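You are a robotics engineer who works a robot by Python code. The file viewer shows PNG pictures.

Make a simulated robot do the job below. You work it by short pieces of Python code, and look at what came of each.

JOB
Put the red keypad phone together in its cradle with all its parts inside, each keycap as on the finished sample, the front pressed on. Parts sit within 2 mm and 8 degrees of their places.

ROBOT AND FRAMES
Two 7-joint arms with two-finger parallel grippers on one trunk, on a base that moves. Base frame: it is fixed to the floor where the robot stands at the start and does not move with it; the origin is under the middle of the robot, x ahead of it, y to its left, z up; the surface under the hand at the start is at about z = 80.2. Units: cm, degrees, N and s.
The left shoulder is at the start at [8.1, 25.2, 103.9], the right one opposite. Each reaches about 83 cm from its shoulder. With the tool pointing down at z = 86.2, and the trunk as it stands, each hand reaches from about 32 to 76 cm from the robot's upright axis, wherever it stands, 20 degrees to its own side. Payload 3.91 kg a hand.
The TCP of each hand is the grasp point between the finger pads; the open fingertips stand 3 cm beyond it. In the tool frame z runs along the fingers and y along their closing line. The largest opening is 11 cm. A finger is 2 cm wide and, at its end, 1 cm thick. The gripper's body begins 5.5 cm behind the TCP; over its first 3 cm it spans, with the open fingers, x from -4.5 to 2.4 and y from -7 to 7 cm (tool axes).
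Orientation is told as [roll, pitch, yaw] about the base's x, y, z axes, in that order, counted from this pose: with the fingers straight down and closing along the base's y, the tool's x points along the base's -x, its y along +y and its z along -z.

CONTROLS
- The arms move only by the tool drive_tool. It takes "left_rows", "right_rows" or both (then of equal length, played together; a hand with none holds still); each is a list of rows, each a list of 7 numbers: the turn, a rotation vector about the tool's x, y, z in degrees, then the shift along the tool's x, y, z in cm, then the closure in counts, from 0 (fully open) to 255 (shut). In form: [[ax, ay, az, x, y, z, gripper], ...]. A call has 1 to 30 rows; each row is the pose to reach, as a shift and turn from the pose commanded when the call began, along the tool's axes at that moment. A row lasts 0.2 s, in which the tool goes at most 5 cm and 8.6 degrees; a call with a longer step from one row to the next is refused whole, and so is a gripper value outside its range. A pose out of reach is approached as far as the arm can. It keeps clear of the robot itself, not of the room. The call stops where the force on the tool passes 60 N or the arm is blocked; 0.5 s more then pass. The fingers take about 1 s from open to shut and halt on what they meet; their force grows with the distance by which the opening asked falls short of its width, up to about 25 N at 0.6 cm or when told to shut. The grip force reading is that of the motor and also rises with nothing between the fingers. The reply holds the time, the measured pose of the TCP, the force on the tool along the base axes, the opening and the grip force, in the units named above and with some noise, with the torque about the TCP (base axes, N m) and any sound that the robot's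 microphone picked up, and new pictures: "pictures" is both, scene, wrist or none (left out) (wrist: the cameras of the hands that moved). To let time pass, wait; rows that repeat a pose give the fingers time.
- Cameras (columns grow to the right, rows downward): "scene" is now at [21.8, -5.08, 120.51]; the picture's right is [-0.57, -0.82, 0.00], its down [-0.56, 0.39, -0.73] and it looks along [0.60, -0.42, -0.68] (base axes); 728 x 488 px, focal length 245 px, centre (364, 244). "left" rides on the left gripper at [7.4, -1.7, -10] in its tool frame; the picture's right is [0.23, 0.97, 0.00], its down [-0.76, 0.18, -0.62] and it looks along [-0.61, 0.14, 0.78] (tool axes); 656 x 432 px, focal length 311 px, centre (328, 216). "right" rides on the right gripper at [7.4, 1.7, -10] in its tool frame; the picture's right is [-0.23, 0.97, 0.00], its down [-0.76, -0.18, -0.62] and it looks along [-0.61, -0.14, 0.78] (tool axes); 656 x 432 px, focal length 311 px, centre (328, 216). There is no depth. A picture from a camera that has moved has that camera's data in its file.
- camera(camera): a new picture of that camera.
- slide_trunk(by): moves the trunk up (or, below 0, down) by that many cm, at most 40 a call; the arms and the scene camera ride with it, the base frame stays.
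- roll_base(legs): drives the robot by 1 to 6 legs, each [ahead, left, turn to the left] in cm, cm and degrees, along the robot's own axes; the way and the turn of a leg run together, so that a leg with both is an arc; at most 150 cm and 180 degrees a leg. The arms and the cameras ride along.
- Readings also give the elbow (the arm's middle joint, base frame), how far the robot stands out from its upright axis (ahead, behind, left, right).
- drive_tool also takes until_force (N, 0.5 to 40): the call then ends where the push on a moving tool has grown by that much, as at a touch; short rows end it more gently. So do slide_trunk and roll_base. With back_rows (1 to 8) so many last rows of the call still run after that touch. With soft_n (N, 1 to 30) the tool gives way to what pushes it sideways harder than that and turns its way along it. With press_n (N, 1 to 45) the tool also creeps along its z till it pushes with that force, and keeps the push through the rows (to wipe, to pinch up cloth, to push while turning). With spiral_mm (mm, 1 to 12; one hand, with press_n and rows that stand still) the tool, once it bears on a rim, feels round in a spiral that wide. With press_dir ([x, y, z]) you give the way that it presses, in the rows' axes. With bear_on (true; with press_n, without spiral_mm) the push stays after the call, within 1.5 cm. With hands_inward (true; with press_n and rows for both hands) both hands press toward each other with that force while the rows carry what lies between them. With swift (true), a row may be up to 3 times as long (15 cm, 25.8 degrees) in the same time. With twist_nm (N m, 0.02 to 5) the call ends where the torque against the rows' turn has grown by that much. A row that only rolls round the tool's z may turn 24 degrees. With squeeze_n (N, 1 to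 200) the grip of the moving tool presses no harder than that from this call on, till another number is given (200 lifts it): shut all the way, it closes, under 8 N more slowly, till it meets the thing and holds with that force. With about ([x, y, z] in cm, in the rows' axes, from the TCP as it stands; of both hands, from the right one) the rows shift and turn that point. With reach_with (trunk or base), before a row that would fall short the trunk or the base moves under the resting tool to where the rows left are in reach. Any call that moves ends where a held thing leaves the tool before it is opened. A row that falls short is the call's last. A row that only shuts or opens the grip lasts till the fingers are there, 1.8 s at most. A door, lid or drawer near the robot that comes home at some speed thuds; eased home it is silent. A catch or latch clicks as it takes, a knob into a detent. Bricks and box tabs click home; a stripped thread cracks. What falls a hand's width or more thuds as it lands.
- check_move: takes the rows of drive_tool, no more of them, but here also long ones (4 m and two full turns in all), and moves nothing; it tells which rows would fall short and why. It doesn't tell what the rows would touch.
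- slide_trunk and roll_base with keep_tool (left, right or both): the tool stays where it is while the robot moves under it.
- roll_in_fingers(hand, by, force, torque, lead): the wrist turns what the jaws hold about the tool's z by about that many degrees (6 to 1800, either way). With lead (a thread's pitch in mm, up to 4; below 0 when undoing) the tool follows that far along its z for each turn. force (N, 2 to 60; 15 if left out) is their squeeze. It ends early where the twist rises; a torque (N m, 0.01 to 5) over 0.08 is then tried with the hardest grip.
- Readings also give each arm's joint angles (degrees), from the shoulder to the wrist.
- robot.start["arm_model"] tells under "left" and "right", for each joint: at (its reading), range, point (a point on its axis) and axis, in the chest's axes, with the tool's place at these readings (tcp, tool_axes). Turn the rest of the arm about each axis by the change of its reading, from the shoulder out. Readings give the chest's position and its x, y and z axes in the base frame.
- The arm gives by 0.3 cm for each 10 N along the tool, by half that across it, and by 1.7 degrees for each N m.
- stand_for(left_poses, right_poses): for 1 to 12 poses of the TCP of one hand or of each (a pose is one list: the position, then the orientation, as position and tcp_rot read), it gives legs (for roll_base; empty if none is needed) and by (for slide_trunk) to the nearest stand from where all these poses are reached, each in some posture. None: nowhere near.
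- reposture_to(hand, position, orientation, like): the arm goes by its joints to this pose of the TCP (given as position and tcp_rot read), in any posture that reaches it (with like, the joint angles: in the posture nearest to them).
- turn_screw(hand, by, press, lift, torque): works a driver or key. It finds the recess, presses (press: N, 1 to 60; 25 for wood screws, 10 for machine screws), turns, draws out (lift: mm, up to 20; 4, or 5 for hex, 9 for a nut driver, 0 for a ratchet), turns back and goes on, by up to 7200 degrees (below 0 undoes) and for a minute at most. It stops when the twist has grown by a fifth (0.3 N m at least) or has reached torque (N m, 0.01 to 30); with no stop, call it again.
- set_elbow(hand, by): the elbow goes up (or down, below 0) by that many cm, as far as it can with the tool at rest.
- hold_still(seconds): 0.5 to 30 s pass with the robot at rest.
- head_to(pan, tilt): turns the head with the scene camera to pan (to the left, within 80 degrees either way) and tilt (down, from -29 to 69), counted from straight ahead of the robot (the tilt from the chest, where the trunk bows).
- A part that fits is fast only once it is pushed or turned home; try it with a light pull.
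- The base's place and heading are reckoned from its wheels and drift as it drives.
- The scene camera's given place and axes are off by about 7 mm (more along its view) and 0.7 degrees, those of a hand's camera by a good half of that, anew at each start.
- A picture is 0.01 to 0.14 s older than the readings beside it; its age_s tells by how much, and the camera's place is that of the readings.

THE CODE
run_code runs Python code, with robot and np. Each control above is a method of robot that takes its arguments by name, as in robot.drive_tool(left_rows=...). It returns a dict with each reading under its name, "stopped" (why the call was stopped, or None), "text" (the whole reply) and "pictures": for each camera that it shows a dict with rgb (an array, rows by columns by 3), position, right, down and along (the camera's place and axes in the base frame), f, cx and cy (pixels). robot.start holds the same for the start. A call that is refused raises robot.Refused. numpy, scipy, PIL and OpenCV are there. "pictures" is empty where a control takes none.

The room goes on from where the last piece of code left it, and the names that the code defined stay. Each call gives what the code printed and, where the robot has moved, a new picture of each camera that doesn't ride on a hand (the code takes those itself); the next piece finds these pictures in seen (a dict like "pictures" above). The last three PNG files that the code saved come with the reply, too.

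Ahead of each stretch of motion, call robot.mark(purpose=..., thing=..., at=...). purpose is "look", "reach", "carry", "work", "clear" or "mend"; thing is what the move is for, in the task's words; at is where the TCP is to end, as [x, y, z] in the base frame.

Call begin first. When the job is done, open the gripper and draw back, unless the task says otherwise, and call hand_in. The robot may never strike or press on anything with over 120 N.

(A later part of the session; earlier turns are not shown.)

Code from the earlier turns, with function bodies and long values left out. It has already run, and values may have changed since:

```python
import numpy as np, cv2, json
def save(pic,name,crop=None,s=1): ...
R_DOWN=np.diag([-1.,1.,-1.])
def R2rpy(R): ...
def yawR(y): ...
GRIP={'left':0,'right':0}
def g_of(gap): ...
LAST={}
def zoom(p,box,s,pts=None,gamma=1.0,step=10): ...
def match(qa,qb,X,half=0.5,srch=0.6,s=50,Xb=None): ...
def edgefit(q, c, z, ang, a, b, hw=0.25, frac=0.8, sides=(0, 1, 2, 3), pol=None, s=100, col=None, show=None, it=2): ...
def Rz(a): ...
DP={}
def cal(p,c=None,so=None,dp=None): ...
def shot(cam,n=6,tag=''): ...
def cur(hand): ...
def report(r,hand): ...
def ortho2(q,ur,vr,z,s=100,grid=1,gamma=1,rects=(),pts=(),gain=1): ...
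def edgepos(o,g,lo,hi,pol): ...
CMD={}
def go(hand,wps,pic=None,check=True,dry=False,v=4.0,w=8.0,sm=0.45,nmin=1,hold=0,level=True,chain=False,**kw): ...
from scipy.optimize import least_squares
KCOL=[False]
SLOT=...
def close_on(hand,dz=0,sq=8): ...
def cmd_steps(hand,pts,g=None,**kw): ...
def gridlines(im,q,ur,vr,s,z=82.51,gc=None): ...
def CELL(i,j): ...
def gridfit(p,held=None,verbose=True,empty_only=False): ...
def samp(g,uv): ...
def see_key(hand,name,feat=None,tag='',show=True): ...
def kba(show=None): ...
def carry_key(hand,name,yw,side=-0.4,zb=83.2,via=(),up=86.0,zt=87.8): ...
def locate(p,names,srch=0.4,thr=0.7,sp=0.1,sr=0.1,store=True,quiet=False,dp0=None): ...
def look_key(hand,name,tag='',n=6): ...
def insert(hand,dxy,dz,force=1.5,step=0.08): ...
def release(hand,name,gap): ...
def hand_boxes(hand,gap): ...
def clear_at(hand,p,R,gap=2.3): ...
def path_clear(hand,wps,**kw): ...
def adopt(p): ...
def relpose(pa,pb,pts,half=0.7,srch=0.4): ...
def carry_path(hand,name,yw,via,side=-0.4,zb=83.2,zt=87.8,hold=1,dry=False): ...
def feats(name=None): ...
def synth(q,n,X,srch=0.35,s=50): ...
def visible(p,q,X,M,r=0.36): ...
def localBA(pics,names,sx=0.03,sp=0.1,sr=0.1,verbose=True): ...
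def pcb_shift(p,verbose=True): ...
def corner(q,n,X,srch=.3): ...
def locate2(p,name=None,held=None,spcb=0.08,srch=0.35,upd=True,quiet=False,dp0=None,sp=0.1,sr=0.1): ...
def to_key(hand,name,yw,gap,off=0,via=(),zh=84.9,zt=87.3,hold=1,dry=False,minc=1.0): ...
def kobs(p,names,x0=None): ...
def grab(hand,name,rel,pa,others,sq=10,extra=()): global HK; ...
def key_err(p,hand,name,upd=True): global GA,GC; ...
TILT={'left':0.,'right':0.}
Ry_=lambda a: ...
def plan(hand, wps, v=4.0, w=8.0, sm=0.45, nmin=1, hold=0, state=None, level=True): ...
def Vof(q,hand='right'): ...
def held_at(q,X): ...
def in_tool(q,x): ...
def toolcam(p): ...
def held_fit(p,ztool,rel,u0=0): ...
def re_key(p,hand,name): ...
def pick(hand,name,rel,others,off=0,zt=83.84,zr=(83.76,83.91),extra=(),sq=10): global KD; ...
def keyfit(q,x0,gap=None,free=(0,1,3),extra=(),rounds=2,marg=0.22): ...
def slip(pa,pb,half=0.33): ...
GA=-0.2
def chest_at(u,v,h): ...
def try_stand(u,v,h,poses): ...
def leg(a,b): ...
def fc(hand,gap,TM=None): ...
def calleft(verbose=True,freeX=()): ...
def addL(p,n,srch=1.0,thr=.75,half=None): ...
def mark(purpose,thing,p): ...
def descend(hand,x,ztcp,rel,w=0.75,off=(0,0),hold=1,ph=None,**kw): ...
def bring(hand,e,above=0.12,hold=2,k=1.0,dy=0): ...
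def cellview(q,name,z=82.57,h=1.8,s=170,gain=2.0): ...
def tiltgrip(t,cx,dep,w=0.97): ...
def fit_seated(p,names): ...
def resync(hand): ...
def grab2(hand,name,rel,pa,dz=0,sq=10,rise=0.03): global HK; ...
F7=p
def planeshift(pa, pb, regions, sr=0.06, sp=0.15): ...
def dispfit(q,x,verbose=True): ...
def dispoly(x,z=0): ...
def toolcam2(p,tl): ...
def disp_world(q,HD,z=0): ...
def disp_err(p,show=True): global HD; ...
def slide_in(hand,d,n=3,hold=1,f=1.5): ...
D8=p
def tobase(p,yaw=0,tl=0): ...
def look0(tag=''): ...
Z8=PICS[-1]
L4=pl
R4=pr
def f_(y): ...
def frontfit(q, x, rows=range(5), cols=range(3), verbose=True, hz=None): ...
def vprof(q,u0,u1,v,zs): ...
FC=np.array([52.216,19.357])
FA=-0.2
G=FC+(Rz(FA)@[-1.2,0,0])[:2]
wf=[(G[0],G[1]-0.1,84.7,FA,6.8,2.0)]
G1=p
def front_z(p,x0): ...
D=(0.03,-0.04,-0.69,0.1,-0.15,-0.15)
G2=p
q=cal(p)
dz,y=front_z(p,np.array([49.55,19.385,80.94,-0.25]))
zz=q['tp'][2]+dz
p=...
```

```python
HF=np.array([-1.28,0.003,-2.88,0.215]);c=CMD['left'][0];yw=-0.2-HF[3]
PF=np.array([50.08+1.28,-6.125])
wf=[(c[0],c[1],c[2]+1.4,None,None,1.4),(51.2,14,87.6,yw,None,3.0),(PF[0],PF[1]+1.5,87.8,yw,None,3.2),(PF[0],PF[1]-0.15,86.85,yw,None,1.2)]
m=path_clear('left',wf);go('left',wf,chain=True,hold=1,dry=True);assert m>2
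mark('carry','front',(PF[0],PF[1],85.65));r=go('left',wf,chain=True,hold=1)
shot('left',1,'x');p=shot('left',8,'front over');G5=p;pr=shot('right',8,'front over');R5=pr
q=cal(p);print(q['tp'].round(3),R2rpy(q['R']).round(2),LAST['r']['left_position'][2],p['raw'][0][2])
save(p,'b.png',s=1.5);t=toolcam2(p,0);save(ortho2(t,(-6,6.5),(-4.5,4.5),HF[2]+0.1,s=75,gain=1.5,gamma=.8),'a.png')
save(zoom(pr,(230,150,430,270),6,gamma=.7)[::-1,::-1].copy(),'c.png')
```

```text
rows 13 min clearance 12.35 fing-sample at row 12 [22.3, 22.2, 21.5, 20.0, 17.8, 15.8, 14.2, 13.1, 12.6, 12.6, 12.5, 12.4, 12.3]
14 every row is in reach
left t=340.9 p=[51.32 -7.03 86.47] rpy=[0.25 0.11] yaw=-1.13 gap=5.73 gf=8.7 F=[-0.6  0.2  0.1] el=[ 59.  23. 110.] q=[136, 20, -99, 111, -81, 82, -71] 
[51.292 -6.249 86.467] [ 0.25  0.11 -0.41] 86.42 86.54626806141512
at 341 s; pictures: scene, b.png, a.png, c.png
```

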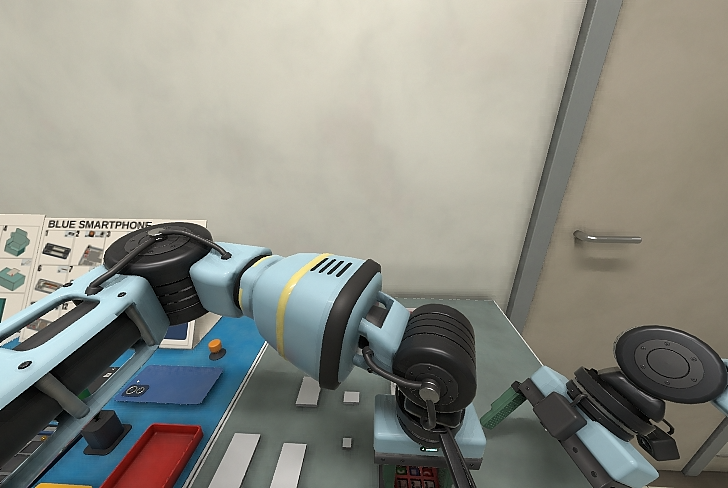

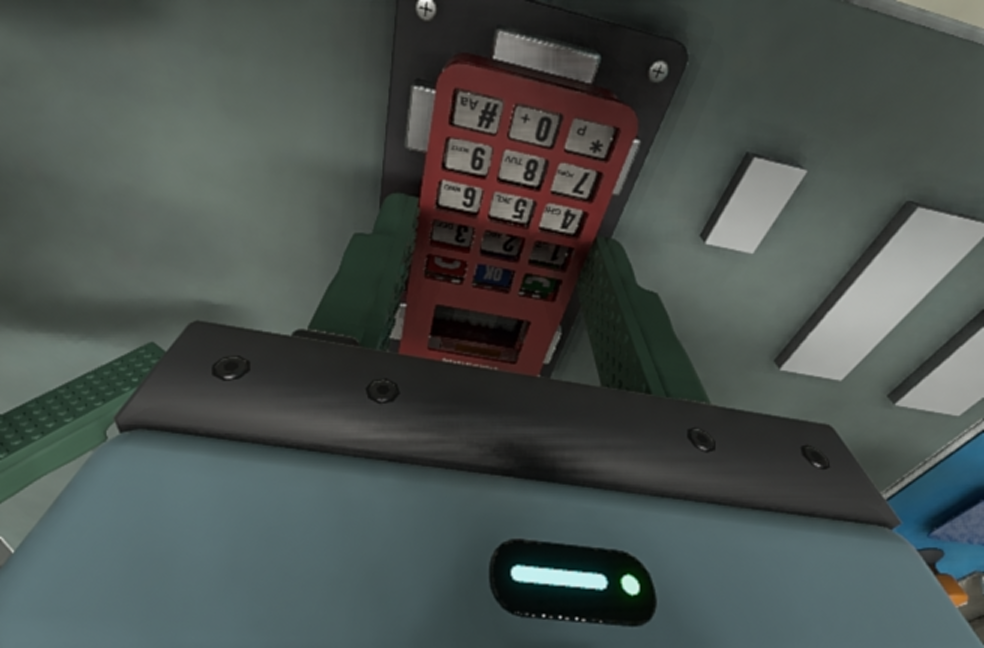

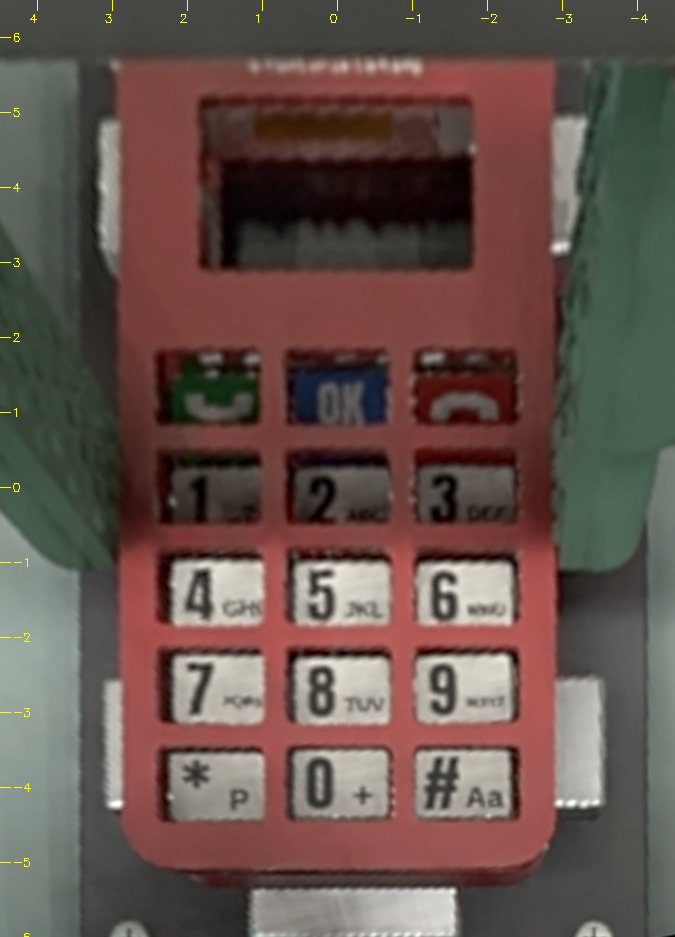

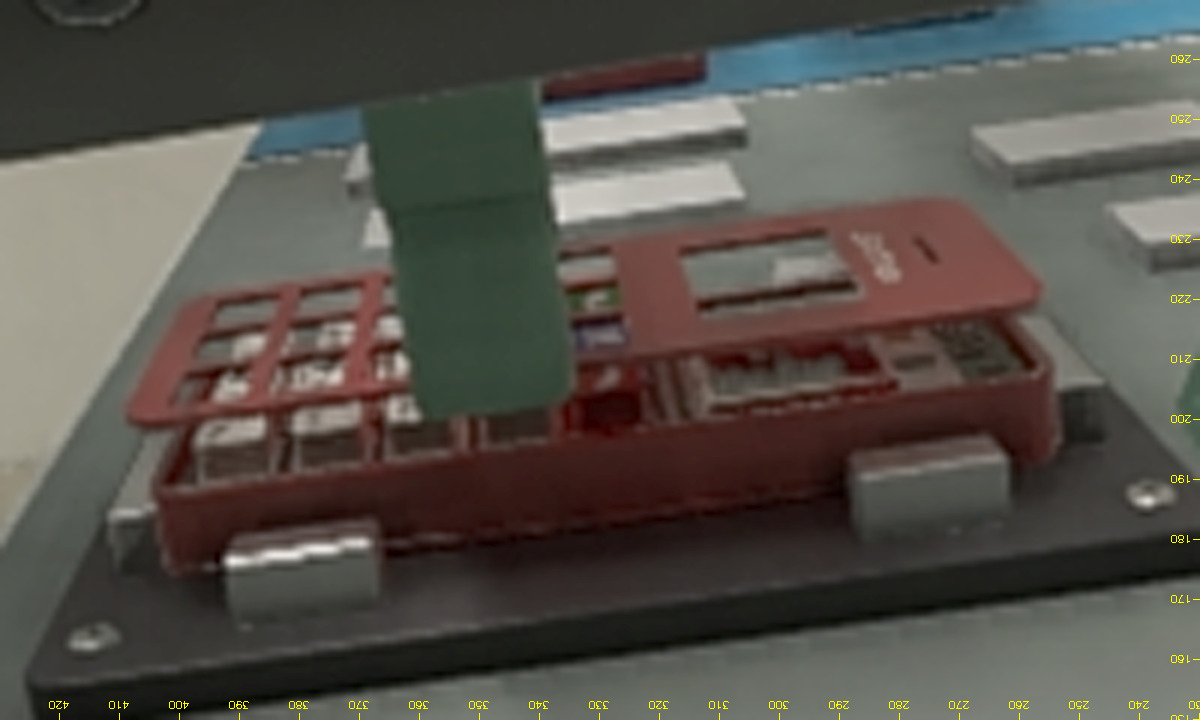

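```python
REF={}
for p_,ns in((D8,['green','blue','red','1','2','3','4','5','6','7','8','9']),(Z8,['0']),(F7,['*','#'])):
    q=cal(p_)
    for n in ns:
        KCOL[0]=n in('green','red','blue');x,e_=keyfit(q,np.r_[CELL(*SLOT[n]),83.07,GA],gap=p_['gap'],marg=0.1);REF[n]=(p_,x);print(n,(x[:2]-CELL(*SLOT[n])).round(2),round(e_,1),end='; ')
print()
def front_err(p,zk=83.07,names=None):
    global HF
    locate2(p,None,spcb=0.01,upd=False);q=cal(p);t=toolcam2(p,0)
    y=frontfit(t,HF,rows=(2,3,4),verbose=False)
    V=q['R']@R_DOWN.T;W=lambda X:q['tp']+V@np.array(X,float)
    mid=W(HF[:3]);an=R2rpy(q['R'])[2]+HF[3];out=[]
    for n in names or REF:
        pa,x=REF[n];qa=cal(pa);i,j=SLOT[n];o=np.array([0.05,0.25 if n not in('green','blue','red') else 0,0]);c=np.r_[CELL(i,j),zk]
        Y,cc=match(qa,q,x[:3]+o,0.27,0.25,Xb=c+o)
        if Y is None or cc<0.8: continue
        h=W(HF[:3]+Rz(HF[3])@[(2-i)*1.32,(1-j)*1.72,0]);out.append((n,*(Y-o-h)[:2],cc,(2-i)*1.32,(1-j)*1.72))
    A=np.array([o[1:] for o in out]);s=least_squares(lambda y:np.r_[y[0]-np.radians(y[2])*A[:,4]-A[:,0],y[1]+np.radians(y[2])*A[:,3]-A[:,1]],[0,0,0])
    print('  held(chk)',y.round(3),'tcp',q['tp'].round(3),R2rpy(q['R']).round(2),'mid hole',mid.round(3),'heading %.2f'%an,'underside z near/far %.3f %.3f'%(W(HF[:3]+[-3.8,0,-.1])[2],W(HF[:3]+[8.8,0,-.1])[2]))
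    print('  keys-holes',[(o[0],round(o[1],2),round(o[2],2)) for o in out]);print('  fit du,dv,dyaw',s.x.round(3),'mid-range',((A[:,:2].max(0)+A[:,:2].min(0))/2).round(3),'spread',np.ptp(A[:,:2],axis=0).round(3),'read',LAST['r']['left_position'][2],round(p['raw'][0][2],2))
    return s.x,mid
ef,mid=front_err(G5);print(list(G5['loc']))
```

```text
green [-0.01  0.01] 8.9; blue [0.   0.01] 11.2; red [-0.   -0.02] 9.9; 1 [ 0.02 -0.01] 6.9; 2 [ 0.01 -0.03] 6.1; 3 [ 0.04 -0.03] 7.1; 4 [ 0.05 -0.01] 7.4; 5 [0.01 0.02] 5.9; 6 [-0.01 -0.01] 6.4; 7 [0.04 0.  ] 6.6; 8 [0.   0.03] 6.7; 9 [-0.02  0.02] 5.8; 0 [0.01 0.05] 8.8; * [-0.03 -0.04] 5.2; # [-0.08 -0.02] 5.3; 
located 260 dp [-0.069  0.044  0.109  0.033  0.017  0.02 ] fix 5 pcb 0 rms 0.10 pcb shift [0. 0. 0.]  dropped []
  held(chk) [-1.292  0.004  0.115  0.999] tcp [51.223 -6.205 86.576] [ 0.28  0.13 -0.39] mid hole [49.936 -6.179 83.699] heading -0.17 underside z near/far 83.608 83.580
  keys-holes [('green', np.float64(0.15), np.float64(0.06)), ('blue', np.float64(0.15), np.float64(0.05)), ('red', np.float64(0.16), np.float64(0.04)), ('1', np.float64(0.16), np.float64(0.04)), ('2', np.float64(0.16), np.float64(0.04)), ('3', np.float64(0.18), np.float64(0.03)), ('4', np.float64(0.19), np.float64(0.04)), ('5', np.float64(0.17), np.float64(0.05)), ('6', np.float64(0.14), np.float64(0.04)), ('7', np.float64(0.18), np.float64(0.04)), ('8', np.float64(0.15), np.float64(0.05)), ('9', np.float64(0.15), np.float64(0.07)), ('0', np.float64(0.16), np.float64(0.11)), ('*', np.float64(0.14), np.float64(0.09)), ('#', np.float64(0.15), np.float64(0.08))]
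  fit du,dv,dyaw [ 0.16   0.056 -0.335] mid-range [0.163 0.067] spread [0.049 0.08 ] read 86.42 86.55
['scr1', 'rb+1+1', 'rb+1-1', 'rb-1+1', 'rb-1-1']
at 341 s; pictures: none, as the robot has not moved
```

```python
D=(0.14,0.055,-0.36,-0.15,-0.2,0);r=cmd_steps('left',[(D[0],D[1],-0.15,D[3],D[4],0),D,D,D])
shot('left',1,'x');p=shot('left',8,'front near');G6=p;pr=shot('right',8,'front near');R6=pr
ef,mid=front_err(p);t=toolcam2(p,0);save(ortho2(t,(-6,6.5),(-4.5,4.5),HF[2]+0.1,s=75,gain=1.5,gamma=.8),'a.png')
save(zoom(pr,(230,150,430,270),6,gamma=.7)[::-1,::-1].copy(),'c.png')
```

```text
left t=341.8 p=[51.46 -6.9  86.07] rpy=[0.18 0.15] yaw=-1.06 gap=5.73 gf=9.4 F=[0.6 0.4 0.4] el=[ 59.  23. 109.] q=[136, 20, -99, 112, -81, 81, -72] 
   extra: {'left_mean force': [0.14, 0.19, 0.14]}
   fk moved [ 0.146  0.135 -0.394] [-0.06  0.04  0.08] asked [ 0.14   0.055 -0.36  -0.15  -0.2    0.   ]
located 263 dp [-0.098  0.055  0.127  0.024  0.017 -0.059] fix 5 pcb 0 rms 0.07 pcb shift [0. 0. 0.]  dropped []
  held(chk) [-1.289 -0.009  0.173  1.002] tcp [51.339 -6.058 86.2  ] [ 0.21  0.17 -0.39] mid hole [50.05  -6.036 83.324] heading -0.17 underside z near/far 83.236 83.198
  keys-holes [('green', np.float64(0.03), np.float64(-0.08)), ('blue', np.float64(0.03), np.float64(-0.09)), ('red', np.float64(0.04), np.float64(-0.11)), ('1', np.float64(0.06), np.float64(-0.09)), ('2', np.float64(0.05), np.float64(-0.1)), ('3', np.float64(0.06), np.float64(-0.12)), ('4', np.float64(0.07), np.float64(-0.1)), ('5', np.float64(0.06), np.float64(-0.09)), ('6', np.float64(0.03), np.float64(-0.1)), ('7', np.float64(0.07), np.float64(-0.1)), ('8', np.float64(0.04), np.float64(-0.09)), ('9', np.float64(0.04), np.float64(-0.07)), ('0', np.float64(0.06), np.float64(-0.04)), ('*', np.float64(0.03),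 np.float64(-0.05)), ('#', np.float64(0.04), np.float64(-0.06))]
  fit du,dv,dyaw [ 0.047 -0.086 -0.361] mid-range [ 0.048 -0.077] spread [0.043 0.082] read 86.07 86.15
at 342 s; pictures: scene, a.png, c.png
```

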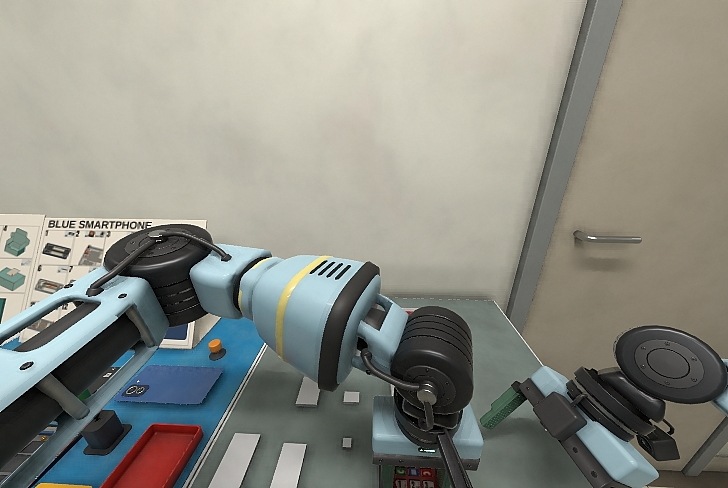

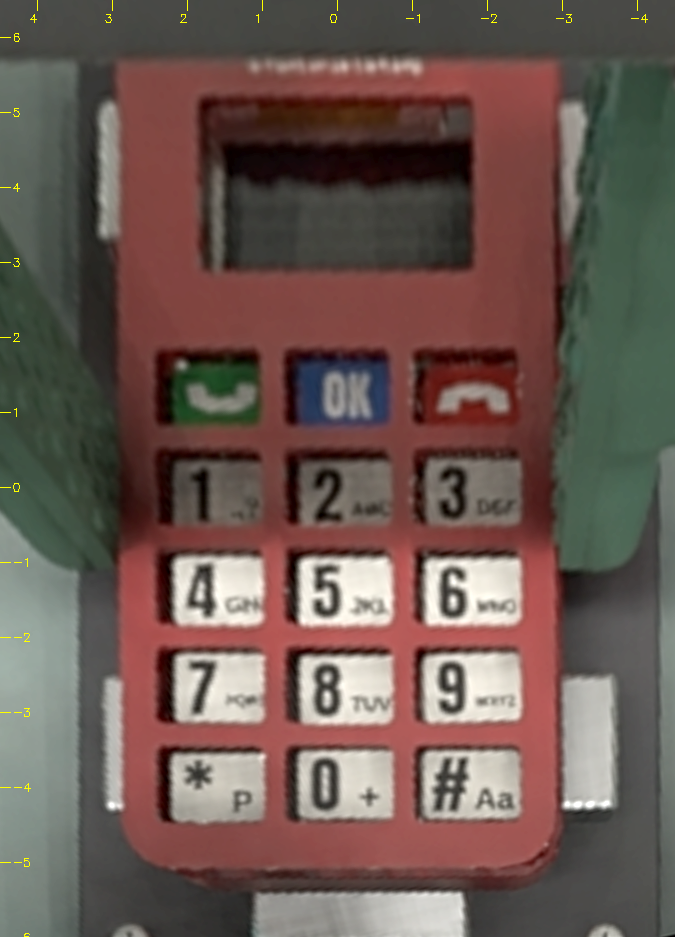

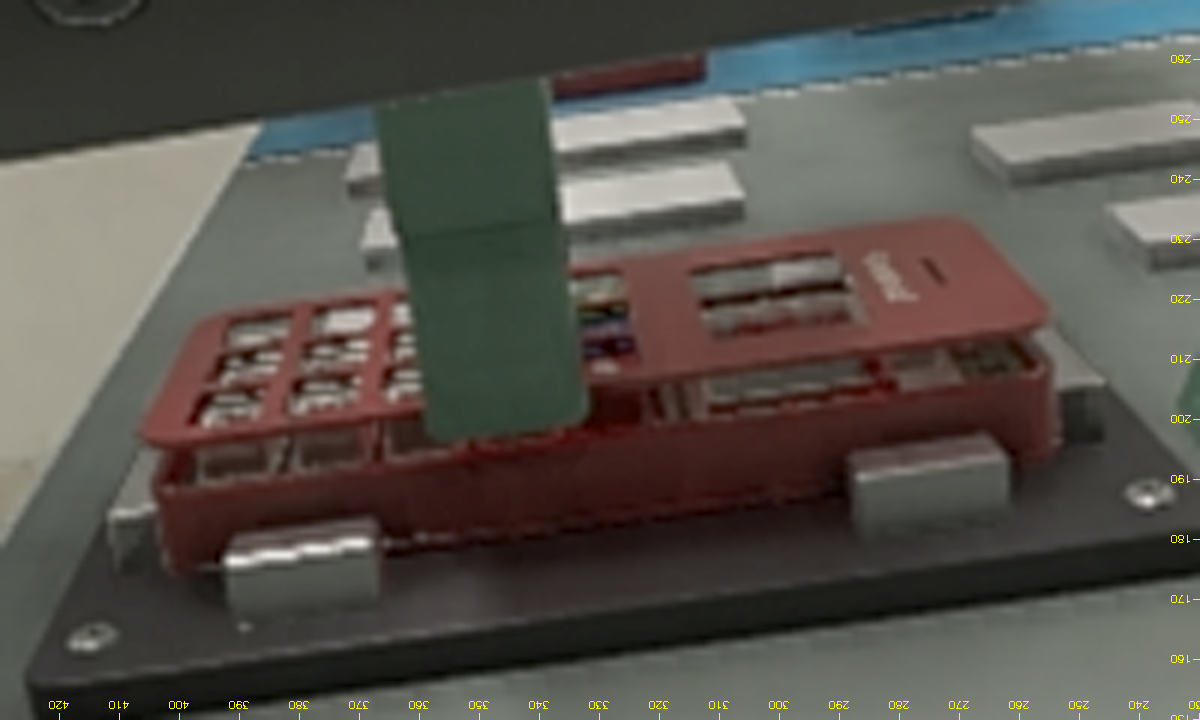

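```python
z0=cur('left')[0][2];D=(0.03,-0.08,0,-0.12)
r=cmd_steps('left',[D]*6,press_n=1.5);CMD['left']=(CMD['left'][0]+[0,0,cur('left')[0][2]-z0],CMD['left'][1]);print([l for l in r['text'].split('\n') if 'sound' in l or 'heard' in l])
shot('left',1,'x');p=shot('left',8,'front on keys');G7=p;pr=shot('right',8,'front on keys');R7=pr
ef,mid=front_err(p);t=toolcam2(p,0);save(ortho2(t,(-6,6.5),(-4.5,4.5),HF[2]+0.1,s=75,gain=1.5,gamma=.8),'a.png')
save(zoom(pr,(230,150,430,270),6,gamma=.7)[::-1,::-1].copy(),'c.png')
```

```text
left t=343.4 p=[51.43 -6.95 85.71] rpy=[0.31 0.17] yaw=-1.68 gap=5.73 gf=9.2 F=[ 0.3  0.2 -1.3] el=[ 59.  23. 109.] q=[135, 20, -100, 111, -82, 81, -72] 
   extra: {'left_mean force': [-0.08, -0.06, 0.0]}
   fk moved [-0.033 -0.053 -0.362] [ 0.12  0.02 -0.62] asked [ 0.03 -0.08  0.   -0.12]
[]
located 266 dp [-0.052  0.014  0.114  0.02   0.013  0.028] fix 5 pcb 0 rms 0.08 pcb shift [0. 0. 0.]  dropped []
  held(chk) [-1.244  0.006  0.191  1.007] tcp [51.353 -6.153 85.825] [ 0.33  0.19 -0.92] mid hole [50.064 -6.112 82.95 ] heading -0.71 underside z near/far 82.862 82.821
  keys-holes [('green', np.float64(-0.0), np.float64(0.02)), ('blue', np.float64(0.0), np.float64(0.01)), ('red', np.float64(0.03), np.float64(-0.01)), ('1', np.float64(0.01), np.float64(-0.01)), ('2', np.float64(0.03), np.float64(-0.03)), ('3', np.float64(0.05), np.float64(-0.03)), ('4', np.float64(0.04), np.float64(-0.03)), ('5', np.float64(0.03), np.float64(-0.02)), ('6', np.float64(0.01), np.float64(-0.02)), ('7', np.float64(0.03), np.float64(-0.04)), ('8', np.float64(0.01), np.float64(-0.03)), ('9', np.float64(0.02), np.float64(-0.0)), ('0', np.float64(0.04), np.float64(0.01)), ('*', np.float64(-0.01), np.float64(-0.0)), ('#', np.float64(0.03), np.float64(-0.01))]
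  fit du,dv,dyaw [ 0.021 -0.012  0.134] mid-range [ 0.02 -0.01] spread [0.059 0.061] read 85.87 85.9
at 343 s; pictures: scene, a.png, c.png
```

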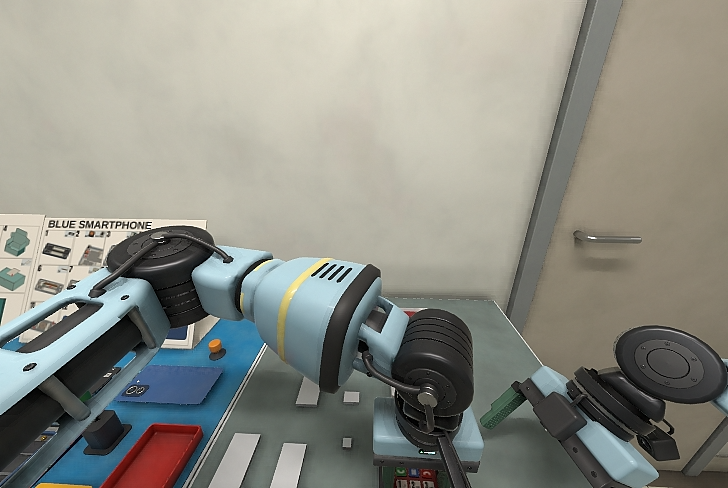

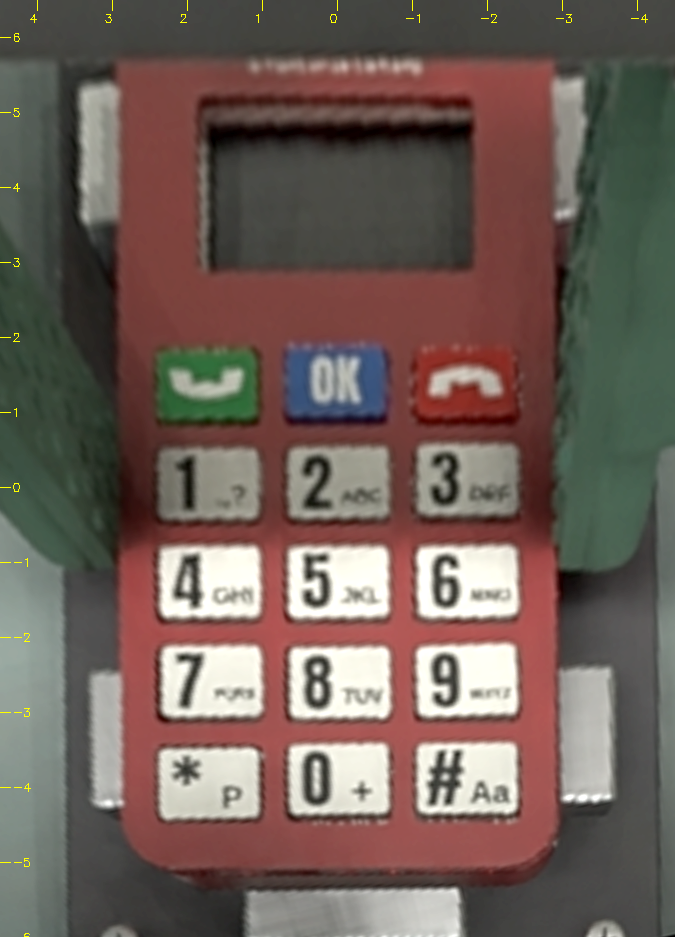

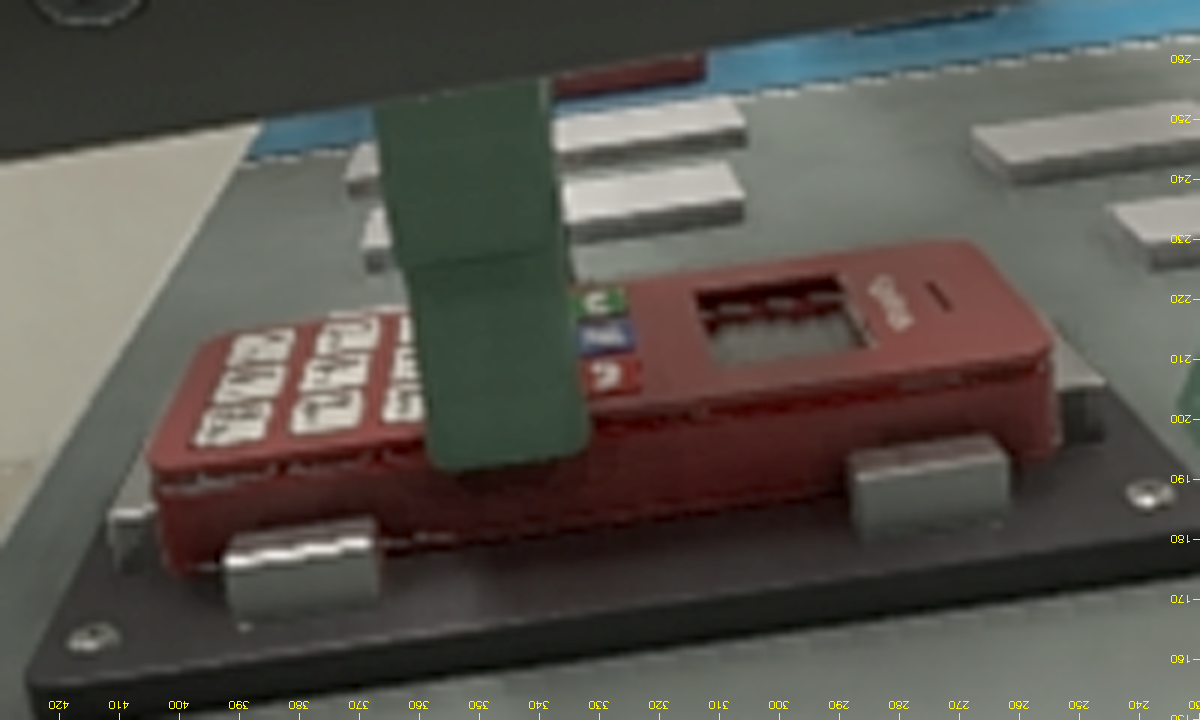

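```python
def sounds(r): return [l for l in r['text'].split('\n') if any(w in l.lower() for w in('sound','heard','click','micro','thud'))]
z0=cur('left')[0][2];D=(-0.01,-0.035,0,0.35,-0.15,0)
r=cmd_steps('left',[D]*5,press_n=2.5);CMD['left']=(CMD['left'][0]+[0,0,cur('left')[0][2]-z0],CMD['left'][1]);print(sounds(r))
shot('left',1,'x');p=shot('left',8,'front down');G8=p;pr=shot('right',8,'front down');R8=pr
ef,mid=front_err(p);t=toolcam2(p,0);save(ortho2(t,(-6,6.5),(-4.5,4.5),HF[2]+0.1,s=75,gain=1.5,gamma=.8),'a.png')
save(zoom(pr,(230,150,430,270),6,gamma=.7)[::-1,::-1].copy(),'c.png')
```

```text
left t=344.6 p=[51.39 -7.   85.6 ] rpy=[-0.24  0.08] yaw=-1.15 gap=5.73 gf=9.5 F=[-0.8  0.5  2.6] el=[ 59.  22. 109.] q=[135, 20, -100, 112, -82, 81, -71] 
   extra: {'left_mean force': [0.05, 0.23, 2.18]}
   fk moved [-0.039 -0.045 -0.112] [-0.56 -0.08  0.53] asked [-0.01  -0.035  0.     0.35  -0.15   0.   ]
[]
located 269 dp [-0.013  0.057  0.097  0.017  0.007  0.022] fix 5 pcb 0 rms 0.08 pcb shift [0. 0. 0.]  dropped []
  held(chk) [-1.211  0.036  0.116  1.015] tcp [51.353 -6.154 85.697] [-0.23  0.09 -0.4 ] mid hole [50.068 -6.154 82.819] heading -0.19 underside z near/far 82.725 82.705
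  keys-holes [('green', np.float64(0.01), np.float64(0.03)), ('blue', np.float64(0.01), np.float64(0.02)), ('red', np.float64(0.02), np.float64(0.01)), ('1', np.float64(0.03), np.float64(0.02)), ('2', np.float64(0.04), np.float64(0.0)), ('3', np.float64(0.04), np.float64(-0.0)), ('4', np.float64(0.05), np.float64(0.01)), ('5', np.float64(0.04), np.float64(0.02)), ('6', np.float64(0.01), np.float64(0.01)), ('7', np.float64(0.05), np.float64(0.01)), ('8', np.float64(0.01), np.float64(0.02)), ('9', np.float64(0.01), np.float64(0.04)), ('0', np.float64(0.03), np.float64(0.08)), ('*', np.float64(0.01), np.float64(0.06)), ('#', np.float64(0.02), np.float64(0.05))]
  fit du,dv,dyaw [ 0.025  0.027 -0.376] mid-range [0.029 0.038] spread [0.045 0.078] read 85.64 85.7
at 345 s; pictures: scene, a.png, c.png
```

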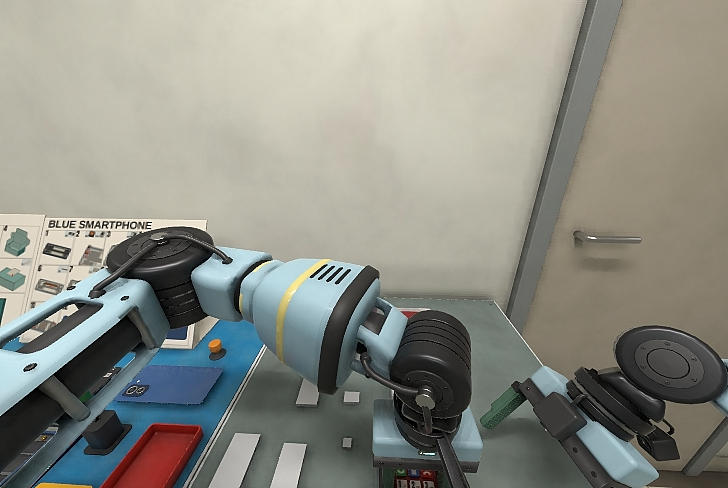

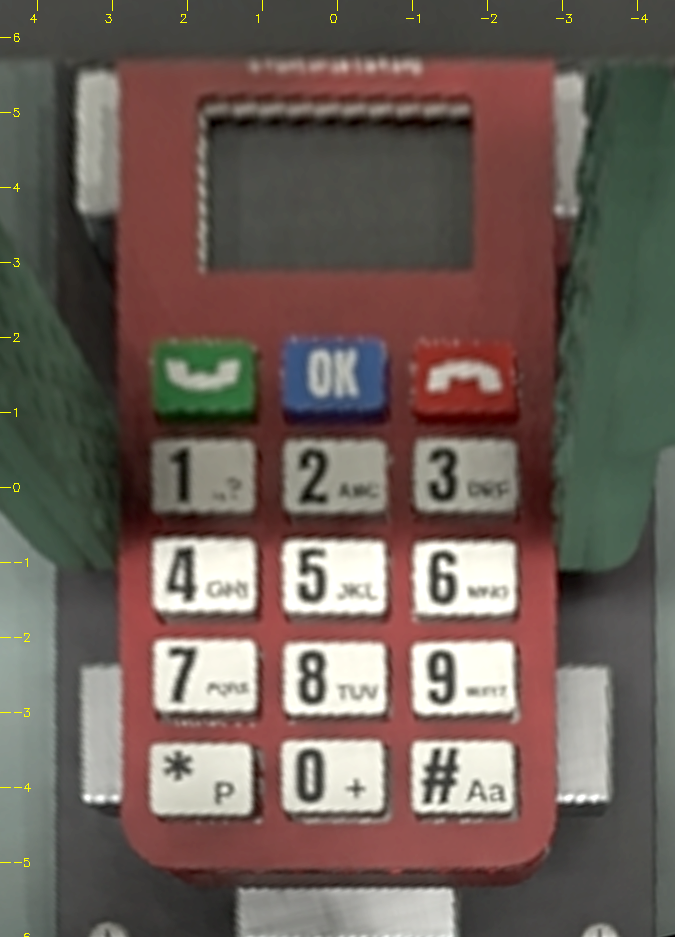

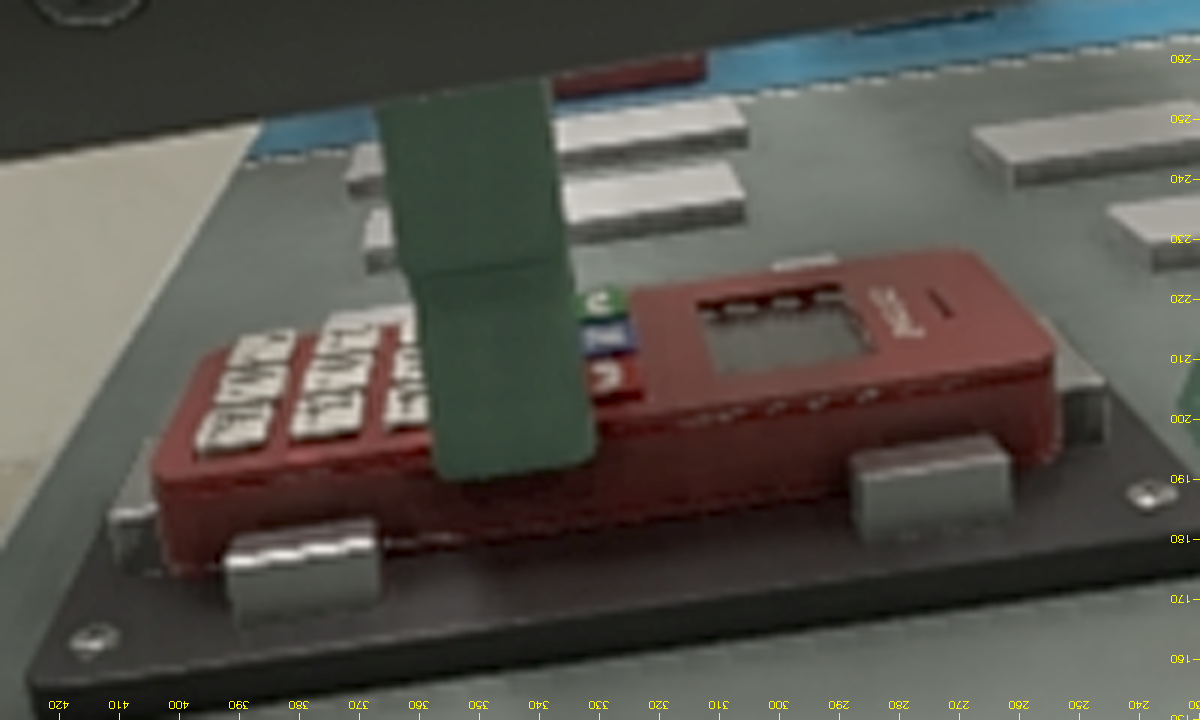

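```python
mark('work','front',(51.35,-6.15,85.6))
z0=cur('left')[0][2]
r=cmd_steps('left',[(0,0,-0.1*i,0) for i in range(1,7)],until_force=14);print(r['text'][:900])
shot('left',1,'x');p=shot('left',8,'front pressed');G9=p;pr=shot('right',8,'front pressed');R9=pr
ef,mid=front_err(p);t=toolcam2(p,0);save(ortho2(t,(-6,6.5),(-4.5,4.5),HF[2]+0.1,s=75,gain=1.5,gamma=.8),'a.png')
save(zoom(pr,(230,150,430,270),6,gamma=.7)[::-1,::-1].copy(),'c.png')
```

```text
left t=346.2 p=[51.42 -6.99 85.27] rpy=[-0.26  0.12] yaw=-1.08 gap=5.77 gf=10.5 F=[-1.1  1.5 10.3] el=[ 59.  23. 109.] q=[135, 20, -100, 112, -83, 81, -71] 
   extra: {'heard': 'snap'}
   fk moved [ 0.026  0.008 -0.333] [-0.01  0.04  0.07] asked [ 0.   0.  -0.6  0. ]
time_s: 346.2
left_position: [44.67, -26.22, 85.42]
left_tcp_rot: [-0.4, 0.1, -23.8]
left_ft_force: [-0.4, 1.8, 10.3]
left_ft_torque: [0.07, 0.03, 0.06]
left_finger_gap: 5.77
left_grip_force: 10.5
left_joint angles: [134.6, 20.5, -99.7, 111.6, -82.7, 80.6, -71.3]
left_elbow: [62.92, -1.63, 108.97]
right_position: [40.36, -39.29, 87.1]
right_tcp_rot: [0.0, -34.0, 74.4]
right_ft_force: [0.4, -0.7, -0.1]
right_ft_torque: [0.03, 0.0, 0.02]
right_finger_gap: 10.84
right_grip_force: 0.1
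right_joint angles: [121.2, 38.9, -87.1, 99.7, 117.3, -73.2, -60.5]
right_elbow: [7.15, -56.1, 102.49]
left joints allow a turn about the tool's z of: [100.0, -260.0]
trunk travel left (down, up): [-29.5, 21.9]
robot x, y, heading: [10.76, 0.14, -42.9]
stands out: [59.5, 31.7, 40.2, 50.5]
chest position: [15.48, -4.09, 104.38]
chest axes: [[0.6094, -0.5639, -0.5574], [0.6792, 0.7339, 0.0], [0.4091, -0.3786, 0.8
located 272 dp [-0.041  0.047  0.104  0.015  0.012 -0.019] fix 5 pcb 0 rms 0.08 pcb shift [0. 0. 0.]  dropped []
  held(chk) [-1.185  0.062  0.127  1.016] tcp [51.351 -6.157 85.372] [-0.24  0.13 -0.37] mid hole [50.064 -6.158 82.495] heading -0.16 underside z near/far 82.404 82.374
  keys-holes [('green', np.float64(0.02), np.float64(0.02)), ('blue', np.float64(-0.01), np.float64(0.01)), ('red', np.float64(0.02), np.float64(-0.01)), ('1', np.float64(0.03), np.float64(0.0)), ('2', np.float64(0.04), np.float64(-0.01)), ('3', np.float64(0.02), np.float64(-0.01)), ('4', np.float64(0.04), np.float64(-0.01)), ('5', np.float64(0.04), np.float64(0.01)), ('6', np.float64(0.01), np.float64(-0.0)), ('7', np.float64(0.02), np.float64(-0.0)), ('8', np.float64(0.02), np.float64(0.0)), ('9', np.float64(0.0), np.float64(0.02)), ('0', np.float64(0.02), np.float64(0.06)), ('*', np.float64(0.01), np.float64(0.03)), ('#', np.float64(0.01), np.float64(0.02))]
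  fit du,dv,dyaw [ 0.02   0.008 -0.272] mid-range [0.014 0.021] spread [0.057 0.069] read 85.42 85.3
at 346 s; pictures: scene, a.png, c.png
```

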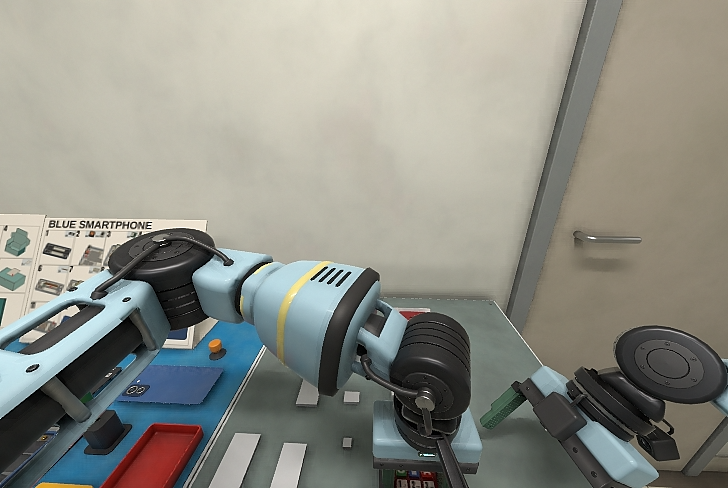

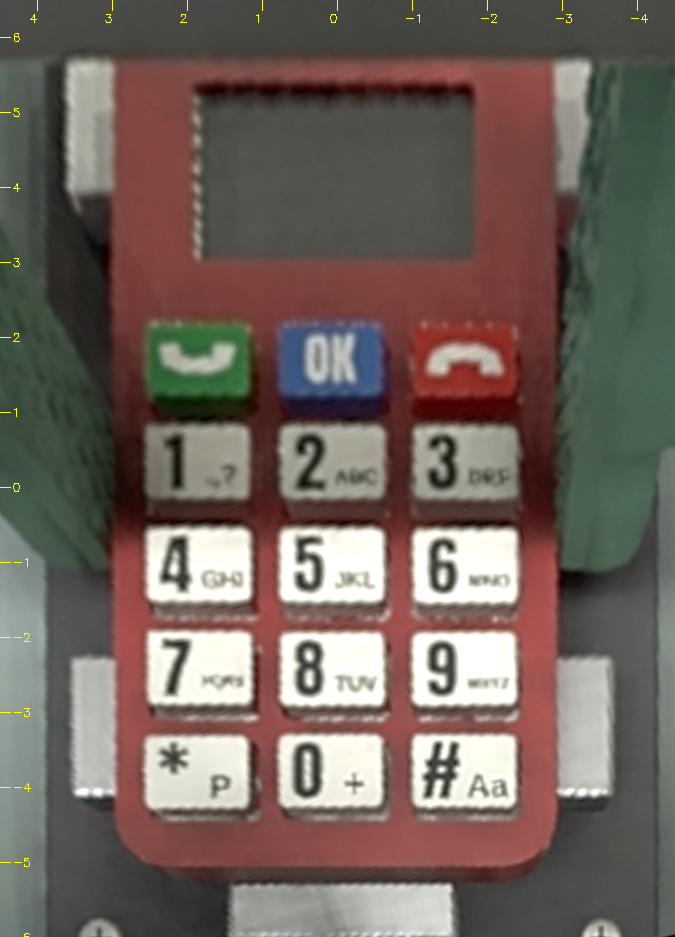

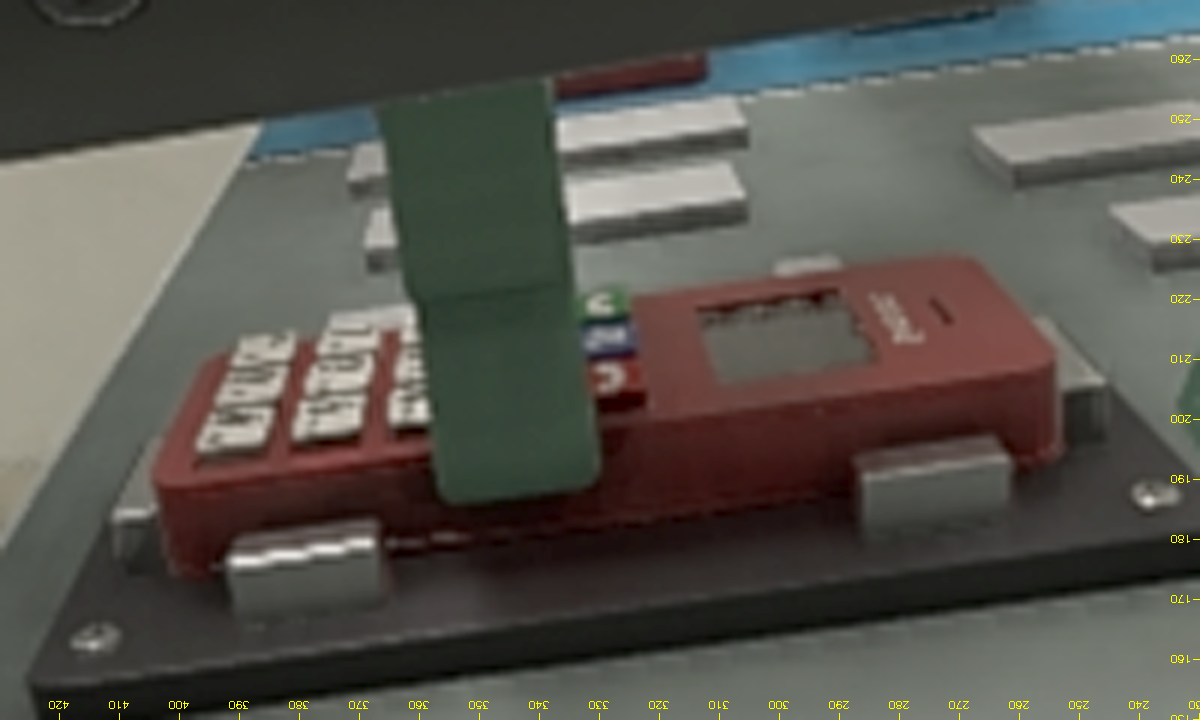

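```python
print(r.get('heard'),r['stopped'])
mark('work','front',(51.35,-6.15,85.7))
R=cur('left')[1];up=lambda d:(R.T@[0,0,d]).round(4).tolist();g=g_of(6.25)
r=robot.drive_tool(left_rows=[[0,0,0,*up(0.26),255],[0,0,0,*up(0.26),g],[0,0,0,*up(0.59),g],[0,0,0,*up(0.59),g]]);GRIP['left']=g;report(r,'left')
shot('left',1,'x');p=shot('left',8,'front regrip');G10=p;pr=shot('right',12,'front free');R10=pr
locate2(p,None,spcb=0.01,upd=False);q=cal(p);print(q['tp'].round(3),R2rpy(q['R']).round(2),LAST['r']['left_position'][2],p['raw'][0][2])
def front_outline(q,z=82.84):
    return edgefit(q,(52.56,-6.17),z,-0.2,6.3,2.9,hw=0.15,pol=-1,col=(1,-1,0),frac=.3,sides=(1,2,3))
print(front_outline(q))
save(ortho2(q,(45,58),(-10.5,-1.8),82.84,s=75,gain=1.5,gamma=.8),'a.png')
save(zoom(pr,(230,150,430,270),6,gamma=.7)[::-1,::-1].copy(),'c.png')
```

```text
snap None
left t=347.3 p=[51.48 -7.05 85.53] rpy=[-0.12  0.18] yaw=-1.08 gap=6.3 gf=0.0 F=[-0.5  0.3  0.1] el=[ 59.  23. 109.] q=[135, 20, -99, 111, -82, 81, -71] 
located 275 dp [-0.053  0.022  0.09   0.016  0.021 -0.001] fix 5 pcb 0 rms 0.10 pcb shift [0. 0. 0.]  dropped []
[51.399 -6.242 85.623] [-0.1   0.2  -0.35] 85.64 85.70164316621779
{1: (np.float64(6.311), np.float64(-0.08), 0.002), 2: (np.float64(2.894), np.float64(0.22), 0.012), 3: (np.float64(2.929), np.float64(-0.18), 0.001)}
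at 347 s; pictures: scene, a.png, c.png
```

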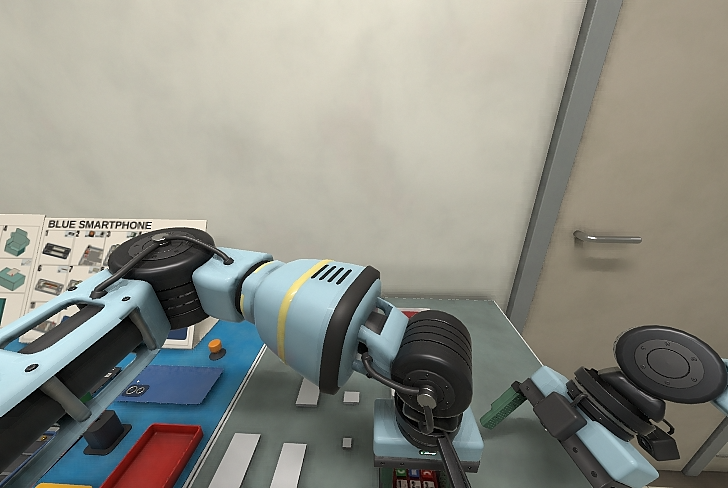

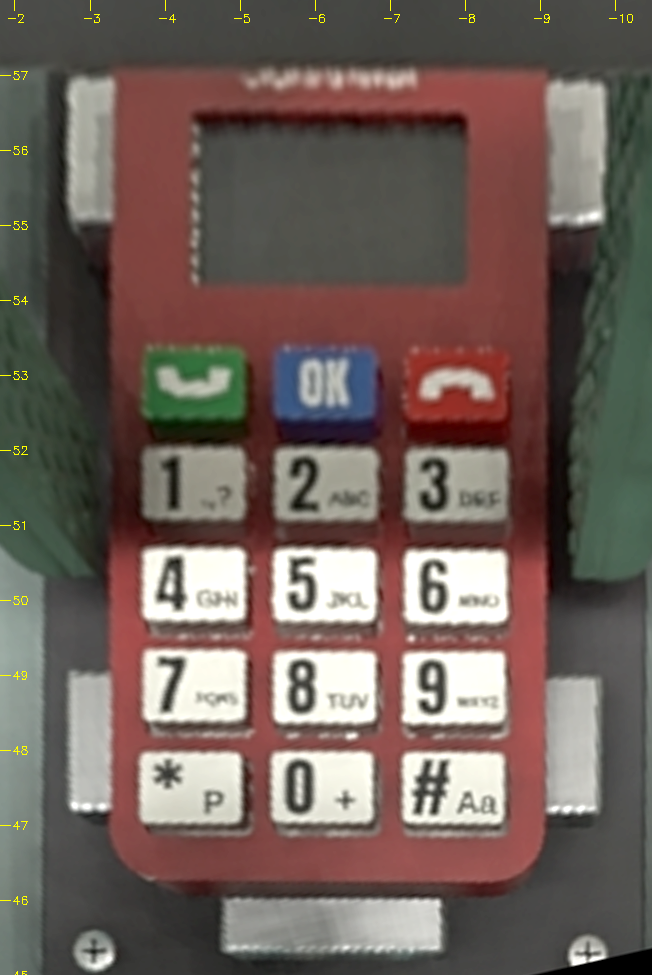

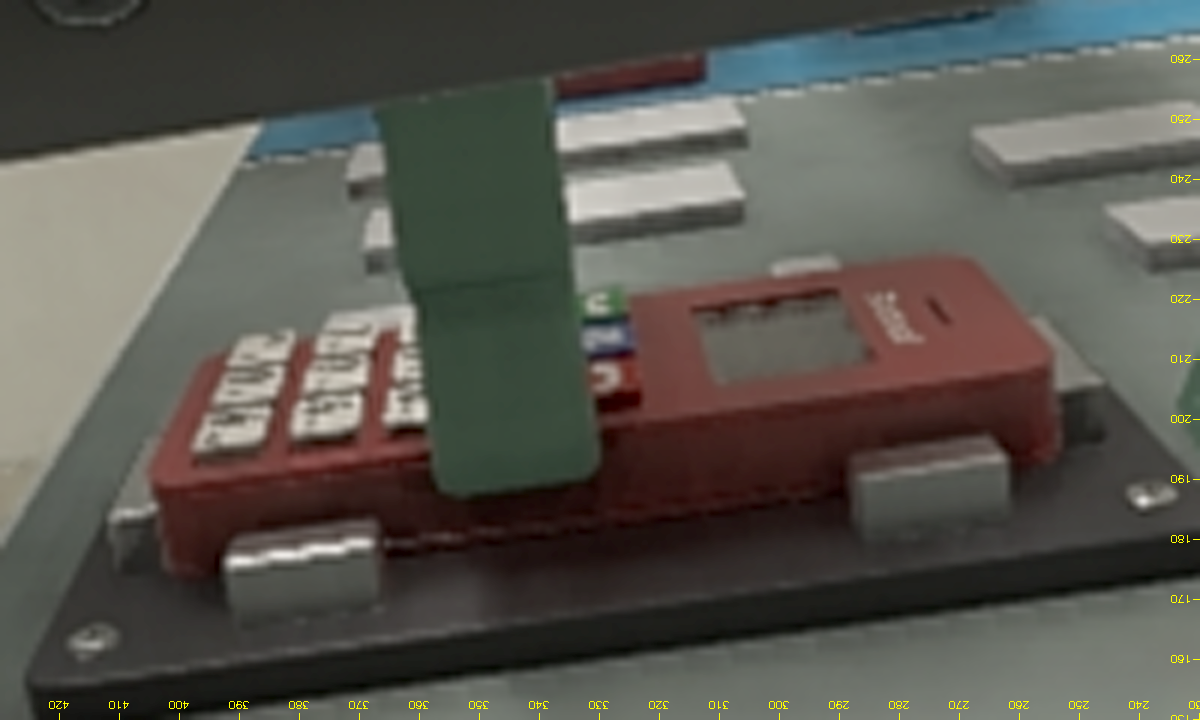

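```python
zs=np.arange(80.6,83.4,0.02)
def prof(p_,u0,u1,v):
    DP[p_['id']]=DP[R4['id']];q=cal(p_);q2=dict(cal(R4));q2['rgb']=p_['rgb'];return vprof(q2,u0,u1,v,zs)
for nm,p_ in(('open',R4),('rest',R8),('pressed',R9),('free',R10)):
    A=prof(p_,53.6,55.0,-9.08);B=prof(p_,55.6,56.8,-9.85);C=prof(p_,56.8,58.2,-9.08);N=prof(p_,47.2,49.8,-9.06)
    g=lambda A,lo,hi,k=0,pol=1:edgepos(zs,A[:,k],lo,hi,pol)
    print(nm,'clip top %.2f'%g(B,81.6,82.3,1),'edge mid %.2f far %.2f near %.2f'%(g(A,82.4,83.0),g(C,82.4,83.0),g(N,82.4,83.0)))
    print('    R',A[80::3,0].round().astype(int).tolist())
print(zs[80::3].round(2).tolist())
```

```text
open clip top 81.84 edge mid 82.62 far 82.66 near 82.66
    R [38, 39, 40, 41, 42, 43, 54, 89, 124, 116, 88, 97, 135, 135, 99, 83, 83, 84, 84, 85, 85]
rest clip top 81.78 edge mid 82.88 far 82.86 near 82.84
    R [34, 34, 35, 36, 37, 38, 36, 39, 46, 45, 42, 54, 71, 75, 74, 74, 73, 71, 70, 69, 68]
pressed clip top 81.78 edge mid 82.74 far 82.74 near 82.74
    R [37, 38, 39, 40, 42, 43, 43, 43, 45, 56, 69, 73, 72, 72, 71, 70, 69, 69, 68, 68, 69]
free clip top 81.78 edge mid 82.76 far 82.76 near 82.76
    R [34, 35, 35, 36, 38, 39, 39, 39, 42, 54, 71, 78, 78, 77, 76, 74, 73, 72, 71, 71, 71]
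[82.2, 82.26, 82.32, 82.38, 82.44, 82.5, 82.56, 82.62, 82.68, 82.74, 82.8, 82.86, 82.92, 82.98, 83.04, 83.1, 83.16, 83.22, 83.28, 83.34, 83.4]
at 347 s; pictures: none, as the robot has not moved
```

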